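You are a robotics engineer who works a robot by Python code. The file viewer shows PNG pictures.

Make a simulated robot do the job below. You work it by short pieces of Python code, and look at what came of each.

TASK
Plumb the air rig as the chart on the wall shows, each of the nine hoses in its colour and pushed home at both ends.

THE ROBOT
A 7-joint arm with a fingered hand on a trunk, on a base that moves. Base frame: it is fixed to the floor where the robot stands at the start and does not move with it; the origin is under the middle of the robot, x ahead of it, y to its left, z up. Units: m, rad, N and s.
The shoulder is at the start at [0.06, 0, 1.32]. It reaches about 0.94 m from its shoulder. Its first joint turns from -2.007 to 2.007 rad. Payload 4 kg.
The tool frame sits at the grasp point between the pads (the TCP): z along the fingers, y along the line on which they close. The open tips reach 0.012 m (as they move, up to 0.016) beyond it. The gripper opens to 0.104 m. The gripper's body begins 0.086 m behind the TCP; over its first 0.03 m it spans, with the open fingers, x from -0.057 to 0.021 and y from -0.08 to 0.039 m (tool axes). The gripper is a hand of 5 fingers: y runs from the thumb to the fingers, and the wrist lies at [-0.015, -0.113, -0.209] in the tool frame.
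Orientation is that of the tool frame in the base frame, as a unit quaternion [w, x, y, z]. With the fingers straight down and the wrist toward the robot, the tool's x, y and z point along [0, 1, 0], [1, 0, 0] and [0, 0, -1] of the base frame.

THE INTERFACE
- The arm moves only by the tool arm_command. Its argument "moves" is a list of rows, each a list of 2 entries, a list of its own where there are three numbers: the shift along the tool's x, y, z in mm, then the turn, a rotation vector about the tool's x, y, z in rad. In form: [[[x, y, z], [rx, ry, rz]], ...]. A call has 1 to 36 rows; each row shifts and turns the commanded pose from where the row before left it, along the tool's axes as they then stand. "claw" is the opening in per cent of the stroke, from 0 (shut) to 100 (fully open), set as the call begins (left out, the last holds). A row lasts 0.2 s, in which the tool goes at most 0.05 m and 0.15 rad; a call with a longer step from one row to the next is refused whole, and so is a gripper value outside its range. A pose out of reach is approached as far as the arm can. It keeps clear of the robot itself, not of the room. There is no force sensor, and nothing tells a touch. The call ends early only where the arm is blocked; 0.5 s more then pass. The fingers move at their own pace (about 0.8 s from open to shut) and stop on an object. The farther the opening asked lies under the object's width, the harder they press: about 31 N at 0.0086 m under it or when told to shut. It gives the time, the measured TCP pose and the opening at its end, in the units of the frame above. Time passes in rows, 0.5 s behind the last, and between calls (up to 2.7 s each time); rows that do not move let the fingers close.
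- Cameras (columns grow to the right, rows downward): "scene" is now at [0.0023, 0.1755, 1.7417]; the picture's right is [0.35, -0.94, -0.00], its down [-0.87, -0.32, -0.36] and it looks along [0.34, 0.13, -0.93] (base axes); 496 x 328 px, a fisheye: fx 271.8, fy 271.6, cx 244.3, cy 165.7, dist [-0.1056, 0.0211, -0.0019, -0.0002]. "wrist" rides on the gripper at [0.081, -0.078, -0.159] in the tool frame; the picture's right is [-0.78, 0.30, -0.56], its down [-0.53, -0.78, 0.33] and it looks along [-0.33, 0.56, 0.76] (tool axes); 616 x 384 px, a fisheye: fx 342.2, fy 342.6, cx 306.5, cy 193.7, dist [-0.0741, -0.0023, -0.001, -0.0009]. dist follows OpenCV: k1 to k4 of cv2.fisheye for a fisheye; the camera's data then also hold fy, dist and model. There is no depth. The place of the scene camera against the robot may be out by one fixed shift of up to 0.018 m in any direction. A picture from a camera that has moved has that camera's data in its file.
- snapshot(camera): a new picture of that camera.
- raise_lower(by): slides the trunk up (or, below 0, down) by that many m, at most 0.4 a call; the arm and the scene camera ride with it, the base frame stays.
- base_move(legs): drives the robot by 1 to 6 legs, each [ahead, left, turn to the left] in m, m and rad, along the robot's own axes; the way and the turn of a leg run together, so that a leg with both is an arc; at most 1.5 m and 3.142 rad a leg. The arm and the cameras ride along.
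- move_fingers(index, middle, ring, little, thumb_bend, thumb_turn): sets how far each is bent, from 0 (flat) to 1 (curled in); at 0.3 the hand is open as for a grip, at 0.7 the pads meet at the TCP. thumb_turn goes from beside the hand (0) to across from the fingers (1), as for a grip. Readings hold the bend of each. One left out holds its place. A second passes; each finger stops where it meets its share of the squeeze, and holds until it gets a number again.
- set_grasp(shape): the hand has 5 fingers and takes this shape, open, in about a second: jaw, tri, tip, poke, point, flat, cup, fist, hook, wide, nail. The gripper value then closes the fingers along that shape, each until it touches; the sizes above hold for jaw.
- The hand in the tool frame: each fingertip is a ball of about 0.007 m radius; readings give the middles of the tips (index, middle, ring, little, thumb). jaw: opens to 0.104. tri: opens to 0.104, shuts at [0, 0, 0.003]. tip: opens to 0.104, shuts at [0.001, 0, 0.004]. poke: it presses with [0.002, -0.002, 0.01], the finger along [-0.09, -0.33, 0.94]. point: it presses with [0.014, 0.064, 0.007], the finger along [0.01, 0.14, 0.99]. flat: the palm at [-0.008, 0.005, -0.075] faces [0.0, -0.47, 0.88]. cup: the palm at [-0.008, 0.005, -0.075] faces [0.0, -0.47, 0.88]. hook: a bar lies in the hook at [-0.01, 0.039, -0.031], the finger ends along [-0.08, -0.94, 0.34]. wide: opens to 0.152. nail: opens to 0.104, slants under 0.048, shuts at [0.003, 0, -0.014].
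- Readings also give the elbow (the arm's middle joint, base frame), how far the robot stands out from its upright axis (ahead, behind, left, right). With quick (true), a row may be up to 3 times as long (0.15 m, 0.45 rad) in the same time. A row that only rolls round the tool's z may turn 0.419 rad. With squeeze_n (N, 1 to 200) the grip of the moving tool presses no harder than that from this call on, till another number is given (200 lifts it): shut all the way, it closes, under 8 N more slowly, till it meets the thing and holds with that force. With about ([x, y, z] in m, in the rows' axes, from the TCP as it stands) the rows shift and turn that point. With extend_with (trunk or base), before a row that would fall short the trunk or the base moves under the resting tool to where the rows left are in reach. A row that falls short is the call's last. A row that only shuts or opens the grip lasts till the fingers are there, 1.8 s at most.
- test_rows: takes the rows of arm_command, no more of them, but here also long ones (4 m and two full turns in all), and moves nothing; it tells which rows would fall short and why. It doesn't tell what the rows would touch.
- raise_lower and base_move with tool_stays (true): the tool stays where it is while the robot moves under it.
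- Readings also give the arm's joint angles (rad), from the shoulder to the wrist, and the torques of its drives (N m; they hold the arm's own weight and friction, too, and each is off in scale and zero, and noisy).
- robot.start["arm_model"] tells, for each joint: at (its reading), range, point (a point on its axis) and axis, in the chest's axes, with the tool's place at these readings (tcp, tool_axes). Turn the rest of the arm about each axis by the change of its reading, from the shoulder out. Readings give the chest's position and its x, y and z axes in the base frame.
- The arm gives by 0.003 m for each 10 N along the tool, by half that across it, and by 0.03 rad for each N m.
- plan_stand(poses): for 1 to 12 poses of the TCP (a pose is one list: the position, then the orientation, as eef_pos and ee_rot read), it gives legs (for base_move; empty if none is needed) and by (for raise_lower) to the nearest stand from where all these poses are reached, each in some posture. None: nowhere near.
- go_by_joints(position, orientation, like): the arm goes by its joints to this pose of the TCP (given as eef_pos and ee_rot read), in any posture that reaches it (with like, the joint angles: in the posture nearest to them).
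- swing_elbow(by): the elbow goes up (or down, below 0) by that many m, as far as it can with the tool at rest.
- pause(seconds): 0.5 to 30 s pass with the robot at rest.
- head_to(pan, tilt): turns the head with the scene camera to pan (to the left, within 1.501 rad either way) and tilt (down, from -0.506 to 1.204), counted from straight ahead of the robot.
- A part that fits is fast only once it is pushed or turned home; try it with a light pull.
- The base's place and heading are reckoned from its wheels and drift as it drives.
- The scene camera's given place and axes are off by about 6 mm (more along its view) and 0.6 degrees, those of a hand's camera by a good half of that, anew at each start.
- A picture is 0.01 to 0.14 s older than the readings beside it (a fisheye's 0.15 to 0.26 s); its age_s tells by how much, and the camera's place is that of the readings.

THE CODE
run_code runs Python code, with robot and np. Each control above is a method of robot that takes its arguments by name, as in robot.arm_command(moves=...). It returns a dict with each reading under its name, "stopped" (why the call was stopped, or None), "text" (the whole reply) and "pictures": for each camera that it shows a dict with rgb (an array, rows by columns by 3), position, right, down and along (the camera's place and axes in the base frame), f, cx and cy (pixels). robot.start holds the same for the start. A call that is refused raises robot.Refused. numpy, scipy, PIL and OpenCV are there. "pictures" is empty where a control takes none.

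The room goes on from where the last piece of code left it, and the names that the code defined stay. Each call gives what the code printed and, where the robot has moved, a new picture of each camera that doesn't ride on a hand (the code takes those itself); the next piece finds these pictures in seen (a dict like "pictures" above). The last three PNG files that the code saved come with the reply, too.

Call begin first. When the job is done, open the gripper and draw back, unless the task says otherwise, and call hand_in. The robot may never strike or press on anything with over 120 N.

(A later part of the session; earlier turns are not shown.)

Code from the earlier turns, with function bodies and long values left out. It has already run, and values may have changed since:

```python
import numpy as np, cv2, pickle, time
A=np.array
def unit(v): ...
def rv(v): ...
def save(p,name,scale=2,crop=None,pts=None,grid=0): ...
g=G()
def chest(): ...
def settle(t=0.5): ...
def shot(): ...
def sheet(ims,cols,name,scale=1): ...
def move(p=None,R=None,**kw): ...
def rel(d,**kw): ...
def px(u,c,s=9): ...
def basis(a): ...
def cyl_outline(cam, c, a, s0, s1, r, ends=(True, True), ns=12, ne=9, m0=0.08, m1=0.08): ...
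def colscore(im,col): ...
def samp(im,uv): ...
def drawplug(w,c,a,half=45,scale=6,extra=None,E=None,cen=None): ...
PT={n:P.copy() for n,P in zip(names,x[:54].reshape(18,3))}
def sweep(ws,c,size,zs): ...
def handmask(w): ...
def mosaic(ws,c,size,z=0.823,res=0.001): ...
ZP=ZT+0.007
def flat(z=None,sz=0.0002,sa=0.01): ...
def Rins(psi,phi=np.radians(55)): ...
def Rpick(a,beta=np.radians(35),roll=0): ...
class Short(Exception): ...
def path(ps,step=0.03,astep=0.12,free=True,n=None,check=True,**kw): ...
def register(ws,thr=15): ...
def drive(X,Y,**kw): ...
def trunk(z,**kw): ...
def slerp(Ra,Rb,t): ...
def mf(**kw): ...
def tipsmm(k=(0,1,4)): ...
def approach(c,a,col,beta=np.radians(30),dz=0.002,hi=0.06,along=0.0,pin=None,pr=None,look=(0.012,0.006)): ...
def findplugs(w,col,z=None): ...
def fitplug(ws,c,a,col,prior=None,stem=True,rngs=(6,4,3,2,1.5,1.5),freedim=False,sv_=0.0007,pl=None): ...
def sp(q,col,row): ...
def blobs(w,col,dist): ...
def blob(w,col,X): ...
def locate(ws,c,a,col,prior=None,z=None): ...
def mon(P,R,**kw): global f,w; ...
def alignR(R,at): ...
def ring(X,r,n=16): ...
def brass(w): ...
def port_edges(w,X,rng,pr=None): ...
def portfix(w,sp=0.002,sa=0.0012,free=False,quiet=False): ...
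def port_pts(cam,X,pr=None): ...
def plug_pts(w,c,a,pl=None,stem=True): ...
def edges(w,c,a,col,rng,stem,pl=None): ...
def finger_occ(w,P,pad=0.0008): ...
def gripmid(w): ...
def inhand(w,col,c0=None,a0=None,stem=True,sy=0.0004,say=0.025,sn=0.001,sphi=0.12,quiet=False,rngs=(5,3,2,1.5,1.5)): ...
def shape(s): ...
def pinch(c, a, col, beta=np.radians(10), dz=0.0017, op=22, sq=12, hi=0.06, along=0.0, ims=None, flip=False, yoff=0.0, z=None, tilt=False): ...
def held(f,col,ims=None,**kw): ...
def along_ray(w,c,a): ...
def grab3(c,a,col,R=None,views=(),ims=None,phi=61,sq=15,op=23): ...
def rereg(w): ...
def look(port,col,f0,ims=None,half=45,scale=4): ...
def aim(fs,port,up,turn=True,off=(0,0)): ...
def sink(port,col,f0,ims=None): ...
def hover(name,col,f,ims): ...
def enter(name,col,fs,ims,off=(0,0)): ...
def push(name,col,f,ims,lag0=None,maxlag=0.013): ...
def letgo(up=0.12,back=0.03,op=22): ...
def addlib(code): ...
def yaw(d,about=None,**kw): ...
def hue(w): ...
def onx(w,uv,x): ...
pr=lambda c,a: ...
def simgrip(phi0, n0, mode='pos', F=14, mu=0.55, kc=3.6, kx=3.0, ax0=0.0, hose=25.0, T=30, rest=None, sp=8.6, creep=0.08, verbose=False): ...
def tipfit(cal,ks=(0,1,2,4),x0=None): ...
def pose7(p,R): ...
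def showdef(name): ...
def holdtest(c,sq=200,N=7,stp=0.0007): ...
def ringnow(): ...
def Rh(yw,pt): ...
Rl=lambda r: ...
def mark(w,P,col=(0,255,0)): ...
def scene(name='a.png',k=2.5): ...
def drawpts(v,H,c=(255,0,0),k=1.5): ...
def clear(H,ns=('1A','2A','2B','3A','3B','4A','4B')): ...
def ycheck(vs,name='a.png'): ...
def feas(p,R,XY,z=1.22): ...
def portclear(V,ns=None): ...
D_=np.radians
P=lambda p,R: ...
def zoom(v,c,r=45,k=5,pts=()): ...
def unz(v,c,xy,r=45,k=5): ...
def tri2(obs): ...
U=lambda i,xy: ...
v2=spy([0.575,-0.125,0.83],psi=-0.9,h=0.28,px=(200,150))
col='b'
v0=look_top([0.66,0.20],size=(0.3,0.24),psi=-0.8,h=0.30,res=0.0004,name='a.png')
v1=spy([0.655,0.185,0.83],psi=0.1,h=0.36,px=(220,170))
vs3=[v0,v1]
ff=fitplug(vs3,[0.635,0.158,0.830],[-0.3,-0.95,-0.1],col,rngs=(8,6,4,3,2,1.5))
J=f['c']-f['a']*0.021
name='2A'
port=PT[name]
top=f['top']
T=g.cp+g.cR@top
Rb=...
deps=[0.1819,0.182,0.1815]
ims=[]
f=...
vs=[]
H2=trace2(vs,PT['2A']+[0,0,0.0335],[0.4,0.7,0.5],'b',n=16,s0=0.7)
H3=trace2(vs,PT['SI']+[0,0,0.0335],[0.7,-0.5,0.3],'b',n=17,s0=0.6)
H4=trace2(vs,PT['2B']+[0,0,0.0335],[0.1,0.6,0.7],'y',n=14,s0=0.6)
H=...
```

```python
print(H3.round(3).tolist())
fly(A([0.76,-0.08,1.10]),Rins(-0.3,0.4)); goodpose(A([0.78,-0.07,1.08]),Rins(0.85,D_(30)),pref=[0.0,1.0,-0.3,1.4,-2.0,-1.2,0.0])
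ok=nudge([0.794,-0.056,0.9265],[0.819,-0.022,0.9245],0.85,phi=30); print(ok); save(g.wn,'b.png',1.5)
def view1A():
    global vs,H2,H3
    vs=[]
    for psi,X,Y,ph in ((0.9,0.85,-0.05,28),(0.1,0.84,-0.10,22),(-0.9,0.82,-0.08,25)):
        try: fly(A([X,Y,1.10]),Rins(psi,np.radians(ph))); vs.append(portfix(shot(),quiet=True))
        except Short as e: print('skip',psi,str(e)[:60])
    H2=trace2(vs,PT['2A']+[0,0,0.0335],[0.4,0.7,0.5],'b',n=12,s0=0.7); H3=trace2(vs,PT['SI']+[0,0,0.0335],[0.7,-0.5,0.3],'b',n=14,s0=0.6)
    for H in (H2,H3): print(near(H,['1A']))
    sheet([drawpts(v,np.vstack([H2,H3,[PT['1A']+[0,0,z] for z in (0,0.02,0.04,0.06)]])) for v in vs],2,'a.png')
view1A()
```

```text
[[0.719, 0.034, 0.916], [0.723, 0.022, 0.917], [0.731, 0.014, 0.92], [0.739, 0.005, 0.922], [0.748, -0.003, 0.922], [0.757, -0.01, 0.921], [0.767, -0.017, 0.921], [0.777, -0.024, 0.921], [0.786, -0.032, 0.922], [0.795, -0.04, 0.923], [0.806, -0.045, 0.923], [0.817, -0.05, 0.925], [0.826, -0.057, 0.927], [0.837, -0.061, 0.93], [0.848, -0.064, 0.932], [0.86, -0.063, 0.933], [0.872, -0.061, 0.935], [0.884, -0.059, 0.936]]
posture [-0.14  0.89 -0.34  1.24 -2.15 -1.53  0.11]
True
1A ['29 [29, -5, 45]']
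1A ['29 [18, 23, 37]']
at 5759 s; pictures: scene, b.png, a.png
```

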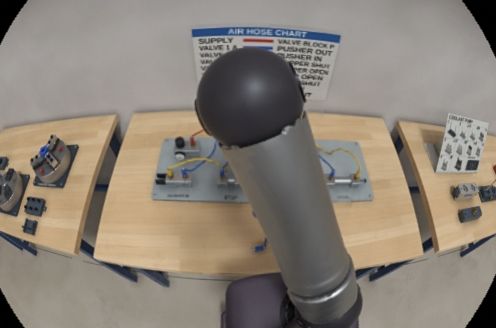

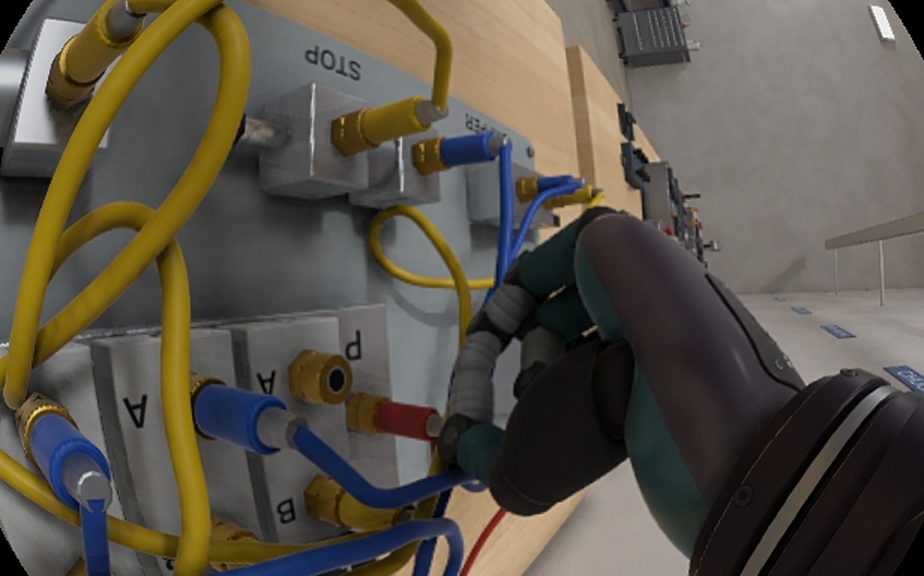

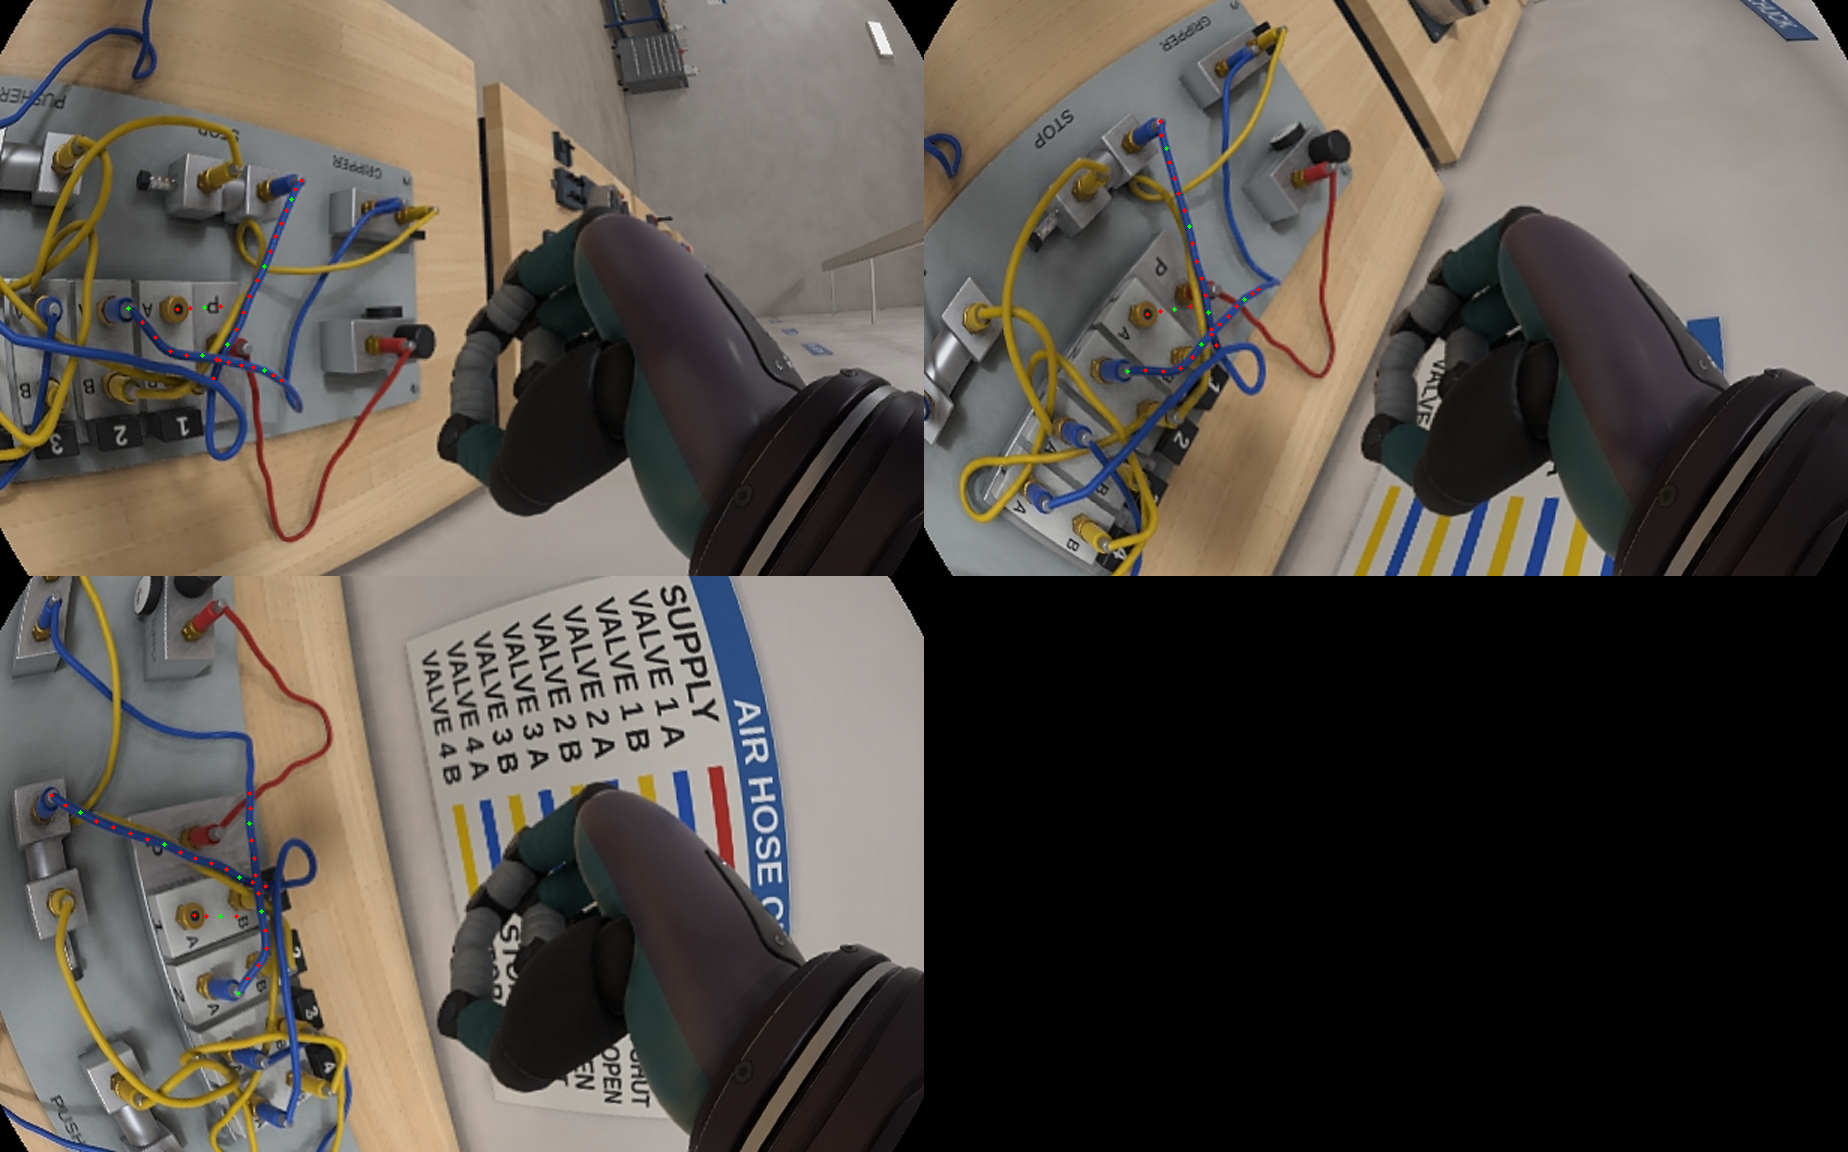

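```python
col='b'; name='1A'; port=PT[name]; fly(A([0.66,-0.12,1.12]),Rins(-0.3,0.0))
PS=[([0.485,-0.095,0.828],Rins(0.0,D_(-24))),([0.53,-0.095,0.95],Rins(0.0,D_(0))),([0.64,-0.09,1.05],Rins(-0.1,D_(35))),([0.74,-0.07,1.08],Rins(-0.1,D_(55))),(port+[0,0,0.13],Rins(-0.1,D_(60))),(port+[0,0,0.04],Rins(-0.1,D_(60)))]
o=track(PS,chest()[0][:2]); print([(m,a.round(1).tolist(),b.round(1).tolist()) for m,a,b in o[:3]])
wa=look_top([0.49,-0.09],size=(0.24,0.24),psi=0.0,h=0.25,res=0.0004,name='a.png'); print(g.q.round(2))
```

```text
[(0.39, [0.7, 1.4, 0.7, 1.9, -0.4, 0.6, -1.4], [0.4, 1.2, 0.6, 1.8, -0.7, -0.6, -1.6]), (0.39, [0.5, 1.3, 0.5, 1.9, 0.2, 0.5, -1.8], [0.5, 1.3, 0.7, 1.8, -0.6, -0.5, -1.8]), (0.39, [-0.2, 1.2, -0.2, 1.9, -1.9, -1.0, 0.6], [-0.3, 1.1, -0.2, 1.8, -0.6, -1.0, -0.9])]
[-0.13  0.87 -0.45  2.09 -1.84 -1.03  0.2 ]
at 5765 s; pictures: scene, a.png
```

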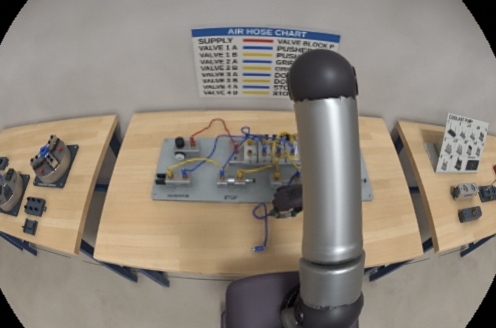

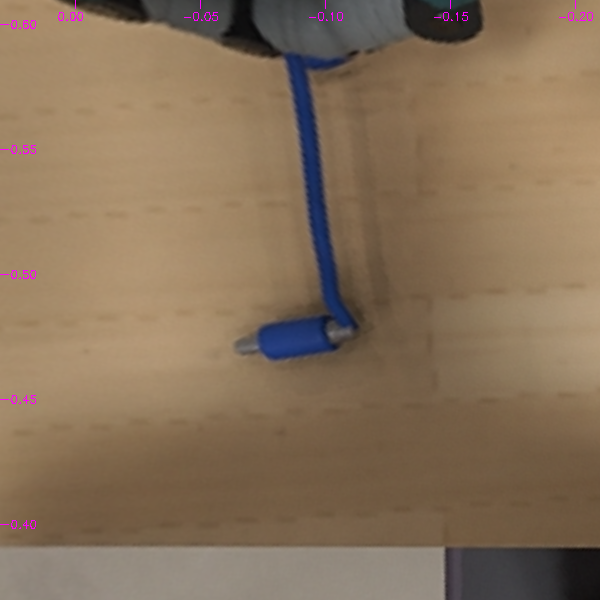

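```python
v0=wa; rel([0,0,0.04]); v1=spy([0.485,-0.10,0.84],psi=-1.2,h=0.25,px=(200,150)); print(g.cp); rel([0,0,0.03]); v2=spy([0.485,-0.10,0.84],psi=1.0,h=0.27,px=(200,150)); print(g.cp,g.q.round(2))
vs3=[v0,v1,v2]; ff=fitplug(vs3,[0.4745,-0.090,0.8273],[-0.17,0.98,0],col,rngs=(8,6,4,3,2,1.5)); J=ff['c']-ff['a']*0.021; print(ff['c'],ff['a'],ff['n'],J)
H=trace2(vs3,J,[0.4,0.2,0.8],'b',n=16,ds=0.008,s0=0.6); print(H.round(3).tolist())
sheet([zoom(v,J+[0.02,0,0.01],r=75,k=4,pts=H) for v in vs3],3,'b.png')
```

```text
Traceback (most recent call last):
  File "code476", line 1, in <module>
    v0=wa; rel([0,0,0.04]); v1=spy([0.485,-0.10,0.84],psi=-1.2,h=0.25,px=(200,150)); print(g.cp); rel([0,0,0.03]); v2=spy([0.485,-0.10,0.84],psi=1.0,h=0.27,px=(200,150)); print(g.cp,g.q.round(2))
                               ~~~^^^^^^^^^^^^^^^^^^^^^^^^^^^^^^^^^^^^^^^^^^^^^^^^^
Short: would fall short: row 1, 2 (row 1: joint 4 at its end (1 is at the shoulder); short by 0.015 m and 0.14 rad; the last pose is in reach with the trunk moved by 0.15 m; with extend_with the robot looks for a place from which the rows are in reach)
at 5766 s; pictures: scene
```

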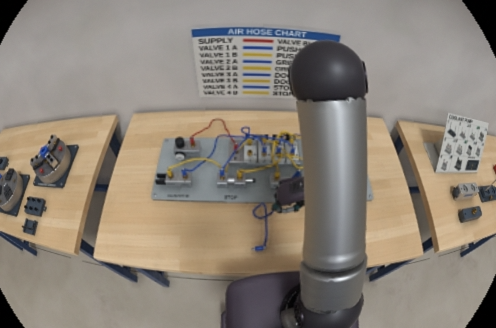

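```python
import os
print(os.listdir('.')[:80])
src=open('lib.py').read()
import re
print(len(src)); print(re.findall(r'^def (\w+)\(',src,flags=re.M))
for n in ['look_top','flatgrab','npinch','pinched','sweepplug','softto','findhang','hang','linkinfo']:
    try: showdef(n)
    except Exception as e: print(n,e)
```

```text
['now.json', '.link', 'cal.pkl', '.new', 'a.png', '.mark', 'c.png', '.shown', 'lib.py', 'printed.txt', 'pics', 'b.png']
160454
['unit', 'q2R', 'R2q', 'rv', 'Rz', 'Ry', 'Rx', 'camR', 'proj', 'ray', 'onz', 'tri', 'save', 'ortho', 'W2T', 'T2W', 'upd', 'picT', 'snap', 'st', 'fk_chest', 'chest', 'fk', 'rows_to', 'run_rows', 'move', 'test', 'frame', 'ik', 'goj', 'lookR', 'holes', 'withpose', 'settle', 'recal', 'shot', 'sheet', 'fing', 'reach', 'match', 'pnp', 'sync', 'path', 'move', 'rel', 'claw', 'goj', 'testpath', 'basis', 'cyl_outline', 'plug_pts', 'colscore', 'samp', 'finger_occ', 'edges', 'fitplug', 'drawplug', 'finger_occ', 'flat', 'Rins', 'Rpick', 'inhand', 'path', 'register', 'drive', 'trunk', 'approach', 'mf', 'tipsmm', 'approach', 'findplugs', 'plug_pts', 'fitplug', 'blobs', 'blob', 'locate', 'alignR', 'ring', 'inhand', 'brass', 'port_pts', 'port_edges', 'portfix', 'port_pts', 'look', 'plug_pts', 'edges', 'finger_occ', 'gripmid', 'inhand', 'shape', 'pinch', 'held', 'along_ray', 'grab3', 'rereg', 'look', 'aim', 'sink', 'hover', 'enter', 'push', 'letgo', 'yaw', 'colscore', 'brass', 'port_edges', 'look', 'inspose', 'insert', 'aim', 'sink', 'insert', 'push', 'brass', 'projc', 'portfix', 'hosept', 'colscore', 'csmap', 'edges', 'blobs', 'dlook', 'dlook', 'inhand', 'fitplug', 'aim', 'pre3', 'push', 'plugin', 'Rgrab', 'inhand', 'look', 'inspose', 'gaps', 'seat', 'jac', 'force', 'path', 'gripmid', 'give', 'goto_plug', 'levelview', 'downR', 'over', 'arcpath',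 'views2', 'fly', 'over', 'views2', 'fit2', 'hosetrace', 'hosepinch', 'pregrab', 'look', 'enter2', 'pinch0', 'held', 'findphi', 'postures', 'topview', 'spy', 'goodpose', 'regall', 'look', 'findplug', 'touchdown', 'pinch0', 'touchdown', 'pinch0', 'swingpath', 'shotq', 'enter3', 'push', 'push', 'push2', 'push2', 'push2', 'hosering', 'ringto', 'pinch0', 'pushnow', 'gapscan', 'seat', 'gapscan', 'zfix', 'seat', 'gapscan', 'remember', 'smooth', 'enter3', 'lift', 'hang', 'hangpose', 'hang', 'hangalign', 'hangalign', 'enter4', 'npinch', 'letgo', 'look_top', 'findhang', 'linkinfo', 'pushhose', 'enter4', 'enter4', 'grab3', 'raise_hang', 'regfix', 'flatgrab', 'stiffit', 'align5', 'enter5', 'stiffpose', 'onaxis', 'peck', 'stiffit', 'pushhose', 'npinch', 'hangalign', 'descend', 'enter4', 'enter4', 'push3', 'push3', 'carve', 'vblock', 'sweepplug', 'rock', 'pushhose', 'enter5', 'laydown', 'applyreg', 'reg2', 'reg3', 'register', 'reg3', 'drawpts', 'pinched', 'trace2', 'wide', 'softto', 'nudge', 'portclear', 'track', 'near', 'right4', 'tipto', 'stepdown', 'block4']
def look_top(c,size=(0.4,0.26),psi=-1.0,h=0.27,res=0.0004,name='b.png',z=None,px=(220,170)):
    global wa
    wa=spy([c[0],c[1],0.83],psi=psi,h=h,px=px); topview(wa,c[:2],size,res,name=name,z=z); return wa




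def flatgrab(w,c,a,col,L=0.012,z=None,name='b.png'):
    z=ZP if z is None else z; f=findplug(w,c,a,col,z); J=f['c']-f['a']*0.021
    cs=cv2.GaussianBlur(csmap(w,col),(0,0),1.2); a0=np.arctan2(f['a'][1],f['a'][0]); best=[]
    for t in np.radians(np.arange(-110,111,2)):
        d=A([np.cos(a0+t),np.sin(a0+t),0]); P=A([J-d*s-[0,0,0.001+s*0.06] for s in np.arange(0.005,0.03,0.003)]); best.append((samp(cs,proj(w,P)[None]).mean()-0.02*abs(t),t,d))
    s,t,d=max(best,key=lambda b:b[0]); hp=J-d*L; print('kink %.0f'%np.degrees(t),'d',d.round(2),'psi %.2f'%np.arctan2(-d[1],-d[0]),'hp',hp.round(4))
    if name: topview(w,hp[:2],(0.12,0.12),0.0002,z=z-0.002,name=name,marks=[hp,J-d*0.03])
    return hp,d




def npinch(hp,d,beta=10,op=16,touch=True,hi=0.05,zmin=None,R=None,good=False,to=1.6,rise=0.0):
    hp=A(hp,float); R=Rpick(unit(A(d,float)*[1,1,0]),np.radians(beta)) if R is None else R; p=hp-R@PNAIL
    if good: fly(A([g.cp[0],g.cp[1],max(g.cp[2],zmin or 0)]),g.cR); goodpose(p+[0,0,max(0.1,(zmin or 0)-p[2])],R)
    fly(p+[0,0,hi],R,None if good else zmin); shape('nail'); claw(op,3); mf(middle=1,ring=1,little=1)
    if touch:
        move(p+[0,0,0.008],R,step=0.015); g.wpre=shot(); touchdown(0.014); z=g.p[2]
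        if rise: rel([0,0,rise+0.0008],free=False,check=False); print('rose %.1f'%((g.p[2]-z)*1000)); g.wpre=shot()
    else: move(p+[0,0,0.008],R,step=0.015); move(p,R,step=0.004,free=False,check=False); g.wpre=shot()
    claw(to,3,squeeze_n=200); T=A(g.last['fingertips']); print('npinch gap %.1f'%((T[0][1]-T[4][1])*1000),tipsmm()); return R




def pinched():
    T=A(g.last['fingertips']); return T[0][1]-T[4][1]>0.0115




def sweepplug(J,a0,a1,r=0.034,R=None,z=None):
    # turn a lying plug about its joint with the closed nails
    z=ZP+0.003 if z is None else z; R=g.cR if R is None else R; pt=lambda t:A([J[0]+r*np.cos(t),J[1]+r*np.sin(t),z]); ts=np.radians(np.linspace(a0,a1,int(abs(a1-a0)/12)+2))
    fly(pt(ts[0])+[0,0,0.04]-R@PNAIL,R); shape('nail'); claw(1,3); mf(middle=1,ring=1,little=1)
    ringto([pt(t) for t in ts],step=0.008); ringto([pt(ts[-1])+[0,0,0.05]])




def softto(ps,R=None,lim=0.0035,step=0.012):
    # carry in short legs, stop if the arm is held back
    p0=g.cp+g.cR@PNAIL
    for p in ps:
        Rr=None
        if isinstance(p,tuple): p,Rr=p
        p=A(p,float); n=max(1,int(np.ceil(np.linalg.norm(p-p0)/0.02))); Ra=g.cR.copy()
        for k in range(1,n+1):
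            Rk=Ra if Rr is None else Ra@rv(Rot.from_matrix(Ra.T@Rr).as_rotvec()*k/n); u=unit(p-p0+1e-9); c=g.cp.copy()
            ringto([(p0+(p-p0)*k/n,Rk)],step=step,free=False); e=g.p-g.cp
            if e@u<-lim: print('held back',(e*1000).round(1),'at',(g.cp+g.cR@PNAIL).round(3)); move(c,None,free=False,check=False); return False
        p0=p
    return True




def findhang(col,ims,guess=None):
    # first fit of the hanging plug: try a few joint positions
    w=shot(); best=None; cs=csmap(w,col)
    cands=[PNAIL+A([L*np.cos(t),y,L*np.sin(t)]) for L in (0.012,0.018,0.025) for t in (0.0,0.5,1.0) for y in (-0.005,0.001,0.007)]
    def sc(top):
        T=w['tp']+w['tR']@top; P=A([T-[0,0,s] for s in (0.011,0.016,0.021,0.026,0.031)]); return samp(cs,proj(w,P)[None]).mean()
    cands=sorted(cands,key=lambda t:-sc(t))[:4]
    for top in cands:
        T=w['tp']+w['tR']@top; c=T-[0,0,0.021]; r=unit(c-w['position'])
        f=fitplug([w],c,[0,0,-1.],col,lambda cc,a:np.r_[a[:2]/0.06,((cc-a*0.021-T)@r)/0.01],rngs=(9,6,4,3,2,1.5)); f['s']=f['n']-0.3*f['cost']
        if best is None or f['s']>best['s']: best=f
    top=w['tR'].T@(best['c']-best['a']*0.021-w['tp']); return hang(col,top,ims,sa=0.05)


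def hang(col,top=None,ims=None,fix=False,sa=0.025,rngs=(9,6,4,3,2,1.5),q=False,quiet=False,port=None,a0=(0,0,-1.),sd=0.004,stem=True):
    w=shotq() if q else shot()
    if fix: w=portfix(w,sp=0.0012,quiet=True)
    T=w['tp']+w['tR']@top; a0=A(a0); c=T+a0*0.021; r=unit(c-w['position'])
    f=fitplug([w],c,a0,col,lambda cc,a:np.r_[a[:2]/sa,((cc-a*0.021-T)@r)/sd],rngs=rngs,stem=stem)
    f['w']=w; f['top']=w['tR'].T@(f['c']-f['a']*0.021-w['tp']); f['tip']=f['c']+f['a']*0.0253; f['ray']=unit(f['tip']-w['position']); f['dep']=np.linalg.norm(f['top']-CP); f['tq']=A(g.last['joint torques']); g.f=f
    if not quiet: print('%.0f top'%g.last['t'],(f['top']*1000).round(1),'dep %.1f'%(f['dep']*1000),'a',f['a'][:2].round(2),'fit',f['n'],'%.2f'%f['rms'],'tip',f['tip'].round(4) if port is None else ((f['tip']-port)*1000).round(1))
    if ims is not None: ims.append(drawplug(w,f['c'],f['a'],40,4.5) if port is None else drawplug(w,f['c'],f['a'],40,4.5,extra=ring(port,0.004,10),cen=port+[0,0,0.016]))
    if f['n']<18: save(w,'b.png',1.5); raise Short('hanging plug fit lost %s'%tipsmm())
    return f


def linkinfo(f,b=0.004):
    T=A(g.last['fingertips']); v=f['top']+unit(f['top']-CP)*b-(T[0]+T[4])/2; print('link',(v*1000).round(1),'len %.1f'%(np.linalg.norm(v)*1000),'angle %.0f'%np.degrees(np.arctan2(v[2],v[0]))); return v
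at 5766 s; pictures: none, as the robot has not moved
```

```python
for n in ['enter4','pushhose','push3','track','goodpose','spy','topview','Rpick','Rins','trace2','fitplug','findplug','wide','near','hangalign','descend','fly','ringto','touchdown','gapscan','seat','levelview','view1A','right4','block4']:
    try: showdef(n)
    except Exception as e: print(n,e)
```

```text
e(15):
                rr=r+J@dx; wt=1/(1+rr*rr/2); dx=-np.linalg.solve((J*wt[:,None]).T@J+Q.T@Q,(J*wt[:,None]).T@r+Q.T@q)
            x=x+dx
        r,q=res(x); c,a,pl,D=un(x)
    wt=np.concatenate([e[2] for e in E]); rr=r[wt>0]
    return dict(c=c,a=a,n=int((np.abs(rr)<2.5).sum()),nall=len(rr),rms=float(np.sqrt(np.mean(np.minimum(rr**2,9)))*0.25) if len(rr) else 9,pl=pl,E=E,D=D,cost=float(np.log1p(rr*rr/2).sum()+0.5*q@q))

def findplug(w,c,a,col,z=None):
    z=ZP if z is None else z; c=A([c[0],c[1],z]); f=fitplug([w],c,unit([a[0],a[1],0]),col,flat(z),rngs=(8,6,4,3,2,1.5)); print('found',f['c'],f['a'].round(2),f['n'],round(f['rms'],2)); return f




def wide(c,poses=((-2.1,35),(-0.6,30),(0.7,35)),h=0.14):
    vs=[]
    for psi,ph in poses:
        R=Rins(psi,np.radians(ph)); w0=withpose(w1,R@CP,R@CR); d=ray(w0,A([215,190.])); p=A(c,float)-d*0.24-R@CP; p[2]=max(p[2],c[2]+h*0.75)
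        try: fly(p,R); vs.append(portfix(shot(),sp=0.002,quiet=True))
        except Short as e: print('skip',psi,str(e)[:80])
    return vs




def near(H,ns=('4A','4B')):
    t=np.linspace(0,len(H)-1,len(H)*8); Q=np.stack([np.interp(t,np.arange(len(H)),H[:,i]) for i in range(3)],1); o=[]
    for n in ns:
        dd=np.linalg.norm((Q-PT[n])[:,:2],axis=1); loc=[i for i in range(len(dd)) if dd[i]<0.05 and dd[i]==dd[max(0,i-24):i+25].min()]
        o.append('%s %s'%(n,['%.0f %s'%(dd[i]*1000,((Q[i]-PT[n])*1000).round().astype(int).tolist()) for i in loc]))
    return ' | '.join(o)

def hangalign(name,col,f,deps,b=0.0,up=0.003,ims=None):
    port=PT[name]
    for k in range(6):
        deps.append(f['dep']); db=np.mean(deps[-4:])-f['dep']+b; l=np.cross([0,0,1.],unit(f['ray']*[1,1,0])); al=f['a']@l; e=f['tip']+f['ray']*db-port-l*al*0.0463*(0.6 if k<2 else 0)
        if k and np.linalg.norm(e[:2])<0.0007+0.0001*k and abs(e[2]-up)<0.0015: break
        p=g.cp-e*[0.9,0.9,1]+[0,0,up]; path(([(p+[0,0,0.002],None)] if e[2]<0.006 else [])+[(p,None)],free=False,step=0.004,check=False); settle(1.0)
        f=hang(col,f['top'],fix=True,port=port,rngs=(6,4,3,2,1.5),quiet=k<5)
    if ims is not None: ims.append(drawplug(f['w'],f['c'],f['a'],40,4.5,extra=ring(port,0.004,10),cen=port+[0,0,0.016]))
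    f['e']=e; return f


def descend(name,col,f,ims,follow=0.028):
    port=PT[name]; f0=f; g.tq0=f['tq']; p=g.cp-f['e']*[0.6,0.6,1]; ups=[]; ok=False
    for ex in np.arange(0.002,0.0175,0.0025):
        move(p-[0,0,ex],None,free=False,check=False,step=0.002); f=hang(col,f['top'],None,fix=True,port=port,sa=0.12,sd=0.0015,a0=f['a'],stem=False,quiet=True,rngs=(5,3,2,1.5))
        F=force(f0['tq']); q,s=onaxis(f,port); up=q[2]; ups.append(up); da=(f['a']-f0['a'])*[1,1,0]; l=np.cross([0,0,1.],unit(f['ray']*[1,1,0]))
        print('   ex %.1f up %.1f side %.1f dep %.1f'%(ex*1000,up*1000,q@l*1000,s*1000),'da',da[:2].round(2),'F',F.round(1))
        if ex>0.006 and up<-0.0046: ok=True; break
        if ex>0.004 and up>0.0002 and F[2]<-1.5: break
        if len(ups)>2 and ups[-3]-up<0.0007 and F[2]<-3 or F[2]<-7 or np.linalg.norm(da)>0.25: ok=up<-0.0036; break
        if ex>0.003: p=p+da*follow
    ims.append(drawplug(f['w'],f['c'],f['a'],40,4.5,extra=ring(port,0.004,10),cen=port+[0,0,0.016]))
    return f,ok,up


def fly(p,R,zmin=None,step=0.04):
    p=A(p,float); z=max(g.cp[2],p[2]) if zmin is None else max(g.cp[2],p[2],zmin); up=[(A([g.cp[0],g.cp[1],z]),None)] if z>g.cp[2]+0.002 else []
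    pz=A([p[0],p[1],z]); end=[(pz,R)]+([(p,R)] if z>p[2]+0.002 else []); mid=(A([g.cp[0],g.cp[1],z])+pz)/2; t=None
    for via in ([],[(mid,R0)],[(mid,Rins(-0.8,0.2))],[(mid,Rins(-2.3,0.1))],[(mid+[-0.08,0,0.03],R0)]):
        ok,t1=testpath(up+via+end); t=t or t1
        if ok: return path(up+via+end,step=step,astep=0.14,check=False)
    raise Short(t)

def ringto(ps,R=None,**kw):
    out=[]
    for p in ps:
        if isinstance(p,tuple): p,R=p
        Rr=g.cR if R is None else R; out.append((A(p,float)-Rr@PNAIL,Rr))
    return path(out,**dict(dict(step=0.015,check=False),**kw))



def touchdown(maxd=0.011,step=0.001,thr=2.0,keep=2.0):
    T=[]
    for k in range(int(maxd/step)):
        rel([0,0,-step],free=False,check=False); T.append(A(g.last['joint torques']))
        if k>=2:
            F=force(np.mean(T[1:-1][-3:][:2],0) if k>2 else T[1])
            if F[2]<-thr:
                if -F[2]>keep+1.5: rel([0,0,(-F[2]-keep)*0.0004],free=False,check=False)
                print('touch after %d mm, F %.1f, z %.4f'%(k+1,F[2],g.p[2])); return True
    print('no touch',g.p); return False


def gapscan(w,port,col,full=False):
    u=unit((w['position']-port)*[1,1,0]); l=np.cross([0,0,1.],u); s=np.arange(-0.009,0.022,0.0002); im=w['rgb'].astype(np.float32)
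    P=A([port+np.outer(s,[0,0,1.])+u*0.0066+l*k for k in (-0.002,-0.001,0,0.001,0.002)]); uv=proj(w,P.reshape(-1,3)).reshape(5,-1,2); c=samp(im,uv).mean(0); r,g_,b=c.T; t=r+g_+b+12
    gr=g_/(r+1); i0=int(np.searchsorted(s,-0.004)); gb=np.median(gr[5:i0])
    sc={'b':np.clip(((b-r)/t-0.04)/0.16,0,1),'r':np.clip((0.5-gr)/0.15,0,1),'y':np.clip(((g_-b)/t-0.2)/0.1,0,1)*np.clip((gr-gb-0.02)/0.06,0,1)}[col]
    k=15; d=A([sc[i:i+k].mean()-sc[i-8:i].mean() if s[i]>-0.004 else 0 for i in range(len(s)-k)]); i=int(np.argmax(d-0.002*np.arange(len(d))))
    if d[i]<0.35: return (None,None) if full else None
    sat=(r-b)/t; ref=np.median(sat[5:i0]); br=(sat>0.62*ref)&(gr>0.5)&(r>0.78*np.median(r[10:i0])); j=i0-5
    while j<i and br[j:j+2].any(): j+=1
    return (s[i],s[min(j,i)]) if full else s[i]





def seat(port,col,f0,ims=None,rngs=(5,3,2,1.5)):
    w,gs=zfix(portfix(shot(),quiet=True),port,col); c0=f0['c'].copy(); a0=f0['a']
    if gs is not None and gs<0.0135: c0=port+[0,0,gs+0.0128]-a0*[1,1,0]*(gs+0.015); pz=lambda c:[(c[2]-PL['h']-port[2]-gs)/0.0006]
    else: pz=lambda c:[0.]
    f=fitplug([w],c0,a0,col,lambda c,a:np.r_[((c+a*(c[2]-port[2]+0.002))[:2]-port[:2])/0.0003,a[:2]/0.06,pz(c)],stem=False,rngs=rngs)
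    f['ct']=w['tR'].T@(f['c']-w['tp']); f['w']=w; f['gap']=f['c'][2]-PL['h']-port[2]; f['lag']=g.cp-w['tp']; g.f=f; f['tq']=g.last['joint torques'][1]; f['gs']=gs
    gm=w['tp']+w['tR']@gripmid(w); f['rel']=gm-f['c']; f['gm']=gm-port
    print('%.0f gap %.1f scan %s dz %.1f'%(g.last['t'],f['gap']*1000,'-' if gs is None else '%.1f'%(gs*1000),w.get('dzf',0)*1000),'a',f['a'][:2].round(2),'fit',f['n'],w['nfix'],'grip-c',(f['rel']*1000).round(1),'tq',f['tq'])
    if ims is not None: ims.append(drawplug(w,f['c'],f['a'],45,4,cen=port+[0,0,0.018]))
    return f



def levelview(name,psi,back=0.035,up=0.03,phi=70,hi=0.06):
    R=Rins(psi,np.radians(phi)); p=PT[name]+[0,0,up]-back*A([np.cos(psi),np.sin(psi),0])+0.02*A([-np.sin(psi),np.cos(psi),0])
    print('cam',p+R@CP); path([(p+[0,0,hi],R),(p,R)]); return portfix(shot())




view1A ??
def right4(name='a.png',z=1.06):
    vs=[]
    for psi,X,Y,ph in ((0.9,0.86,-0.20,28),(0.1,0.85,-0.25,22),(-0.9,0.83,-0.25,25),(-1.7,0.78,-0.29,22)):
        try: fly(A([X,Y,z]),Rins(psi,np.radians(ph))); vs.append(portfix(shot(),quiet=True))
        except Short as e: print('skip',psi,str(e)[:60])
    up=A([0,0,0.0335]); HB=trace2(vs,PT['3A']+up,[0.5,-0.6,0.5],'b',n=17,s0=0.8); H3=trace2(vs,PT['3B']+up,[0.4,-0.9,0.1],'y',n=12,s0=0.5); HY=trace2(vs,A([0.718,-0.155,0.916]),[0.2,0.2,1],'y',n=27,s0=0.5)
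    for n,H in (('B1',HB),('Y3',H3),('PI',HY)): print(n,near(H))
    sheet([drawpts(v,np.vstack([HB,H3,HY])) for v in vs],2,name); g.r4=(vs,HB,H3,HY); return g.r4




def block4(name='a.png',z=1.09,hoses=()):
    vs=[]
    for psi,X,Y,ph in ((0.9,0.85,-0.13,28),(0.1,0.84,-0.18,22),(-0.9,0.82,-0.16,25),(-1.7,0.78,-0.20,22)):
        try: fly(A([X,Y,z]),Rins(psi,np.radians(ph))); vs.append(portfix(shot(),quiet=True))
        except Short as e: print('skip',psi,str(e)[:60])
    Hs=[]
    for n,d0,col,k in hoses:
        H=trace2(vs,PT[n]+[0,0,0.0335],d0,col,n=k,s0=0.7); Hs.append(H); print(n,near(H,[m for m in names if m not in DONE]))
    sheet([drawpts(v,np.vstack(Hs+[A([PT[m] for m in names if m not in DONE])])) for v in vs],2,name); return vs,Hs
at 5766 s; pictures: none, as the robot has not moved
```

```python
for n in ['enter4','pushhose','push3','track','goodpose','spy','topview','Rpick','Rins']:
    try: showdef(n)
    except Exception as e: print(n,e)
```

```text
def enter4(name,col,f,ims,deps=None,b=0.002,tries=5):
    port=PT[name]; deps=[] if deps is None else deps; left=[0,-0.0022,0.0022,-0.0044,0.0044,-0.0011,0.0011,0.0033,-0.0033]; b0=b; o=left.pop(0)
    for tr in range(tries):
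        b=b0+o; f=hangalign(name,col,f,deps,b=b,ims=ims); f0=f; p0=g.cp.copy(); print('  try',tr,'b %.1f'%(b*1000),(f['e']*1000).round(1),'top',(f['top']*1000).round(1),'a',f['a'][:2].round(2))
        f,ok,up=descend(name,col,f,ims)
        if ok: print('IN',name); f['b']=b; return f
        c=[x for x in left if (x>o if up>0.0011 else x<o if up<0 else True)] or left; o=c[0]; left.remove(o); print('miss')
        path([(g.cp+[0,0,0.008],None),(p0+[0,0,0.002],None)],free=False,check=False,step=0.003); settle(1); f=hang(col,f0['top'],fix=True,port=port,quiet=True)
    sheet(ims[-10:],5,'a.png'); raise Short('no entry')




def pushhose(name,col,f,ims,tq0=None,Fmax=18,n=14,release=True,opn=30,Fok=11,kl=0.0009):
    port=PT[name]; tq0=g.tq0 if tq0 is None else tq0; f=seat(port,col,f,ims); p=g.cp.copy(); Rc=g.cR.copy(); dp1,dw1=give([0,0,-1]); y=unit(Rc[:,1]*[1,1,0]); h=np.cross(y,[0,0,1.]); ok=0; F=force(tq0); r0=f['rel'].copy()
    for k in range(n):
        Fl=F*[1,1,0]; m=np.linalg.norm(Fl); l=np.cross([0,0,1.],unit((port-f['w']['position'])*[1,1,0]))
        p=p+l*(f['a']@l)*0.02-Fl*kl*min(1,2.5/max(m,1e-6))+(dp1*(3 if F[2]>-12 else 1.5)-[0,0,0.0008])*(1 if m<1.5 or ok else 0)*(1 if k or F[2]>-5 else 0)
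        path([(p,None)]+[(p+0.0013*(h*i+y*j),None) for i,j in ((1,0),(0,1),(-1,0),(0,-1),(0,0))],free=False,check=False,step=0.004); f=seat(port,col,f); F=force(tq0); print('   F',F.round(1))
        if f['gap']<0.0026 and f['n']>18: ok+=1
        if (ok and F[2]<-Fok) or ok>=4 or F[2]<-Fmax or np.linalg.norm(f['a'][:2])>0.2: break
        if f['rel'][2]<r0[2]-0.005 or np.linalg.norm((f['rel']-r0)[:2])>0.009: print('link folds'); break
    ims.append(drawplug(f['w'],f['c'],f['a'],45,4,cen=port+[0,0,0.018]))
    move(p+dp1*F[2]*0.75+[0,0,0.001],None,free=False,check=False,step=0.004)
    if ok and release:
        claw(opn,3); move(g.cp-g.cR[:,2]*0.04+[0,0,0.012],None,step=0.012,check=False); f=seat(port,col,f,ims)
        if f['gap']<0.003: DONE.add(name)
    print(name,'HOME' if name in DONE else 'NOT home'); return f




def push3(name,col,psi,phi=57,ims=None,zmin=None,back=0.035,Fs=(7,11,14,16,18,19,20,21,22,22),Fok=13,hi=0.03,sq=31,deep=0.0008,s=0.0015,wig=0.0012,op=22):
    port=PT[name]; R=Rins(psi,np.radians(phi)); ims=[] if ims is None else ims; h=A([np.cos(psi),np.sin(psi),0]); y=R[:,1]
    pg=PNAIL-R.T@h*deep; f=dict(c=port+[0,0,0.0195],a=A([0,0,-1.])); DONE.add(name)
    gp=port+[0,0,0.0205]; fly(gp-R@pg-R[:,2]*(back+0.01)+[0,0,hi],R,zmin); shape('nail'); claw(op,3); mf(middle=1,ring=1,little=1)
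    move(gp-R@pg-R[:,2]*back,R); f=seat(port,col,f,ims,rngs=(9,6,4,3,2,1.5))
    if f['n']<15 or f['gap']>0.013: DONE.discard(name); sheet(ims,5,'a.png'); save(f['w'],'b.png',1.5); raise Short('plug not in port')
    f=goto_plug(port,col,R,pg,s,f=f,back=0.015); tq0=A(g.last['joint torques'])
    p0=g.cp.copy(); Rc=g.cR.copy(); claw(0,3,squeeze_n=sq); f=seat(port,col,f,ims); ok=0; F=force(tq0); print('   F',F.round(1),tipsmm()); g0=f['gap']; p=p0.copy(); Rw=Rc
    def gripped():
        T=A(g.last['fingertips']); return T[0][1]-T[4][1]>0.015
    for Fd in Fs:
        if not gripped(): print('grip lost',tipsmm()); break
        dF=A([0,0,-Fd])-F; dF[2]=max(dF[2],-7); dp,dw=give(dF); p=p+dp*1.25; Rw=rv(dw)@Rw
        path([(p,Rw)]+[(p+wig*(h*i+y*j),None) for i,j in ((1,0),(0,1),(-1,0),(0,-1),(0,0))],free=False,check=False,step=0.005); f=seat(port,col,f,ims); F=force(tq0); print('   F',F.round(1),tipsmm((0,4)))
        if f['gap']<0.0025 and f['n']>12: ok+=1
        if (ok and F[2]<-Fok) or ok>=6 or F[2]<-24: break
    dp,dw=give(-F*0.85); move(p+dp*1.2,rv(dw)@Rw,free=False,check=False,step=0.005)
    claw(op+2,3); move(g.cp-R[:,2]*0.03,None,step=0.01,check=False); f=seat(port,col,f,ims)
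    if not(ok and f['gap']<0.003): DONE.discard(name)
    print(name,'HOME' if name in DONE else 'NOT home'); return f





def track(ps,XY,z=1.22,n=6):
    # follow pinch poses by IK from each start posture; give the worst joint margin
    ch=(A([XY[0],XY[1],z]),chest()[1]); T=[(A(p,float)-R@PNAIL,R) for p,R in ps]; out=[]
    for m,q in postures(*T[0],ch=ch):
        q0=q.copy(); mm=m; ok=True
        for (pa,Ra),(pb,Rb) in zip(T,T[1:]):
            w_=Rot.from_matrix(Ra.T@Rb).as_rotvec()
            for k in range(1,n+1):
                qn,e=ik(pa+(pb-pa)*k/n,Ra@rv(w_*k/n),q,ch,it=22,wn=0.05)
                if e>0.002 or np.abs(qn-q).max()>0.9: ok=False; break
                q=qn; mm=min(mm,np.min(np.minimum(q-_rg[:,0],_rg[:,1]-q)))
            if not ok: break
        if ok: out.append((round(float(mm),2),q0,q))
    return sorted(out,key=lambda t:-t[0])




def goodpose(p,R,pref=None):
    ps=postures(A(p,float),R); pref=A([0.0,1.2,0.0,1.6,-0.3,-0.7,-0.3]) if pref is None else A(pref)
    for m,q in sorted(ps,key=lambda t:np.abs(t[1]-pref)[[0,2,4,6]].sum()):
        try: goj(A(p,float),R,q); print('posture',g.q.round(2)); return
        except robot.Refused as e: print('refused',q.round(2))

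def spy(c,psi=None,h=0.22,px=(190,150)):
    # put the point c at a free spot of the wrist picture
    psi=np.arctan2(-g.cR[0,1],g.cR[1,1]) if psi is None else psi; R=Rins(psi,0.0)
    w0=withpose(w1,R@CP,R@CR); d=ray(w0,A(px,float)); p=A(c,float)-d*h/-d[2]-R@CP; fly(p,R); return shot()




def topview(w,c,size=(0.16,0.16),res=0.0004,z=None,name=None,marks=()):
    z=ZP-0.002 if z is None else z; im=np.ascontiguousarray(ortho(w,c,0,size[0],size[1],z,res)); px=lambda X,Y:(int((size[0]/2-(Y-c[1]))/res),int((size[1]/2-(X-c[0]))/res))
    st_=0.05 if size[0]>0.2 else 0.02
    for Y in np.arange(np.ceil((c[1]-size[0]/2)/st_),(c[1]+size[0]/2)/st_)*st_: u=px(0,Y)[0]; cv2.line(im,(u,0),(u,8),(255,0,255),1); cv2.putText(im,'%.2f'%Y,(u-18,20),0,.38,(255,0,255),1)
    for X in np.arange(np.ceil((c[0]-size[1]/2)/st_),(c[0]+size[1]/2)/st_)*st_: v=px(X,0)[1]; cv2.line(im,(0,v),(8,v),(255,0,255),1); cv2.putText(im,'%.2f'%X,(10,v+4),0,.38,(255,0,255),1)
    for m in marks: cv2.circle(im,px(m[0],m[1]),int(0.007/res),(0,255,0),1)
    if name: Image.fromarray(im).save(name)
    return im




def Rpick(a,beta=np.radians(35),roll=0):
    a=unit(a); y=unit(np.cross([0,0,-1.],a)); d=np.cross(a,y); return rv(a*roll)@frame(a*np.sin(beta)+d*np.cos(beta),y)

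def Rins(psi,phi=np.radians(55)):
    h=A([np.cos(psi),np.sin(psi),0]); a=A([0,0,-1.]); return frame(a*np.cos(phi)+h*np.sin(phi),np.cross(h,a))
at 5766 s; pictures: none, as the robot has not moved
```

```python
showdef('trace2')
save(wa,'c.png',1.5)
wa=look_top(A([0.50,-0.10]),(0.3,0.22),psi=0.3,h=0.23,res=0.0003); v1=wa
save(v1,'a.png',1.5)
```

```text
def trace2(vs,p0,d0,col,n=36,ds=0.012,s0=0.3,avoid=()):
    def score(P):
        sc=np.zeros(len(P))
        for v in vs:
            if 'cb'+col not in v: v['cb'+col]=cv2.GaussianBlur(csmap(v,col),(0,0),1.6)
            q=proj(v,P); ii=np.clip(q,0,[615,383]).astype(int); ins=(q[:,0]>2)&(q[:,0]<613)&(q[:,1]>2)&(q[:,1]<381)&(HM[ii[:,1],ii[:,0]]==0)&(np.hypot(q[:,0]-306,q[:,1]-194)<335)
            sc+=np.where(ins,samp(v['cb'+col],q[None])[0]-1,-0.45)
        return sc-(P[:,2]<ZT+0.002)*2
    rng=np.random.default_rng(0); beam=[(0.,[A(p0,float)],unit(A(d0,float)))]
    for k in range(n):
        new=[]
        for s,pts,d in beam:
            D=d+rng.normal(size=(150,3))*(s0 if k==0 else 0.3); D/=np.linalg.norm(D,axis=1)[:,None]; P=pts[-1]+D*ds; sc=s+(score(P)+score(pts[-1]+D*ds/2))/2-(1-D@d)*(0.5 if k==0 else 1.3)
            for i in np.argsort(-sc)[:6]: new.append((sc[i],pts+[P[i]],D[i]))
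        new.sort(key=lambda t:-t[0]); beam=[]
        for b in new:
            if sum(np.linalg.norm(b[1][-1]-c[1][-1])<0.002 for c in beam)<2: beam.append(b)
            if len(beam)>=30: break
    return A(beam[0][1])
at 5768 s; pictures: scene, c.png, b.png, a.png
```

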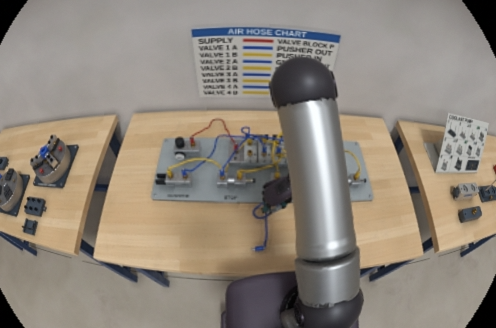

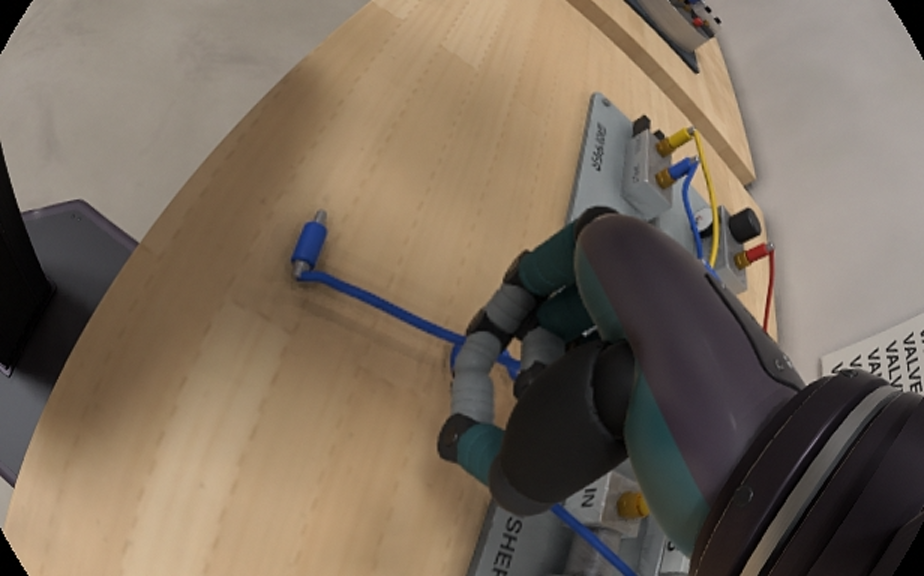

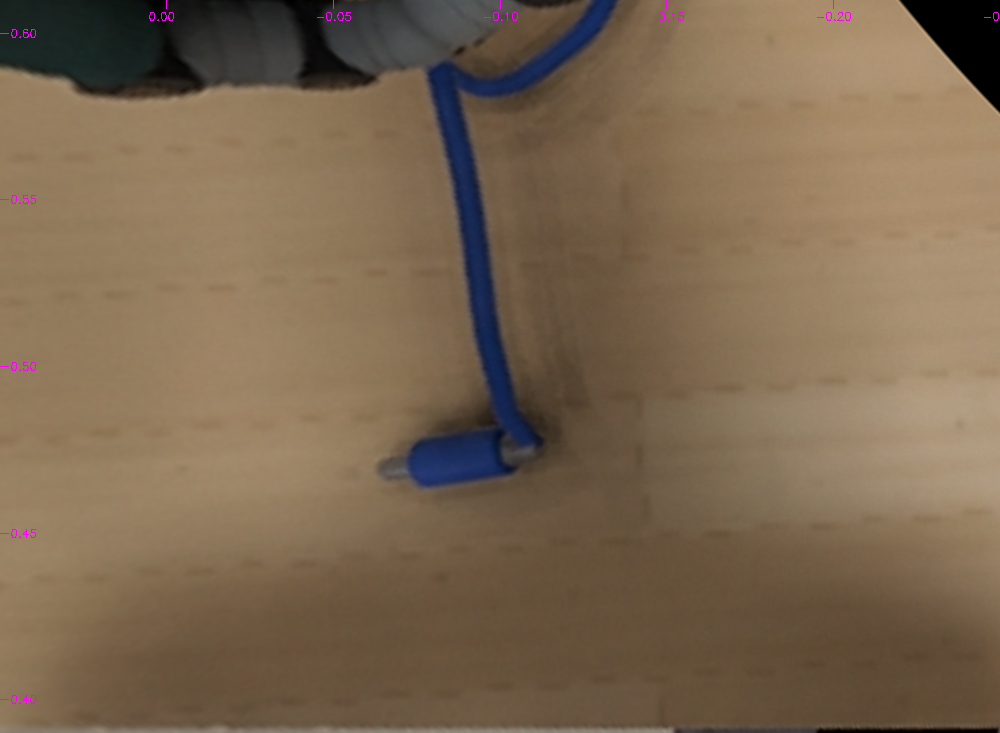

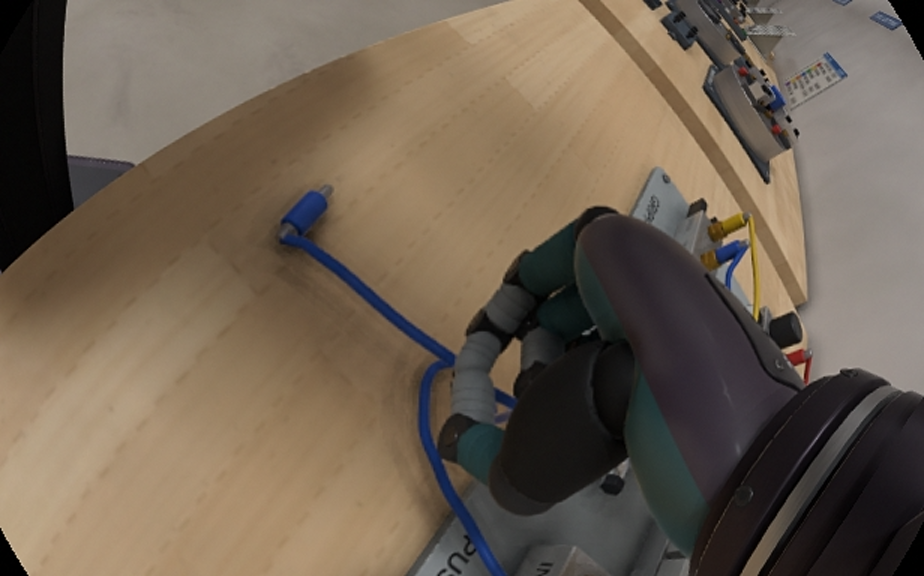

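```python
vs=[v0,v1]; c=A([0.49,-0.105,0.83])
for psi,h,px in ((0.6,0.21,(110,260)),(0.0,0.21,(330,70)),(-0.3,0.22,(110,290))):
    try: vs.append(spy(c,psi=psi,h=h,px=px)); print(vs[-1]['position'].round(3),g.q.round(2))
    except Short as e: print('skip',psi,str(e)[:100])
fp=fitplug(vs,A([0.4745,-0.09,ZP]),unit([-0.17,0.98,0]),'b',lambda c,a:np.r_[0.,0.],rngs=(8,6,4,3,2,1.5)); print(fp['c'].round(4),fp['a'].round(2),fp['n'],fp['rms'])
J=fp['c']-fp['a']*0.021; print('J',J.round(4))
H=trace2(vs,J,[1,0.2,0.4],'b',n=14,ds=0.008,s0=0.6); print(H.round(4))
sheet([drawpts(v,H) for v in vs],2,'a.png')
```

```text
[ 0.521 -0.121  1.039] [-0.46  1.   -0.28  1.86 -2.   -0.97  0.27]
[ 0.429 -0.416  1.038] [ 0.25  1.1  -0.58  1.87 -2.02 -1.21 -0.04]
[ 0.489 -0.123  1.053] [-0.24  0.92 -0.26  2.06 -1.42 -0.8   0.34]
[ 0.4744 -0.0928  0.8299] [-0.16  0.99  0.01] 281 0.1276061207180681
J [ 0.4779 -0.1135  0.8298]
[[ 0.4779 -0.1135  0.8298]
 [ 0.4837 -0.1106  0.8344]
 [ 0.4899 -0.1096  0.8393]
 [ 0.4957 -0.1116  0.8444]
 [ 0.5013 -0.1138  0.8497]
 [ 0.508  -0.1148  0.8541]
 [ 0.5155 -0.1149  0.8568]
 [ 0.5232 -0.1151  0.8589]
 [ 0.5311 -0.1145  0.8596]
 [ 0.5391 -0.114   0.8604]
 [ 0.5469 -0.1142  0.8622]
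 [ 0.5544 -0.1138  0.8649]
 [ 0.5619 -0.1135  0.8676]
 [ 0.5694 -0.1139  0.8705]
 [ 0.5769 -0.1141  0.8732]]
at 5776 s; pictures: scene, a.png
```

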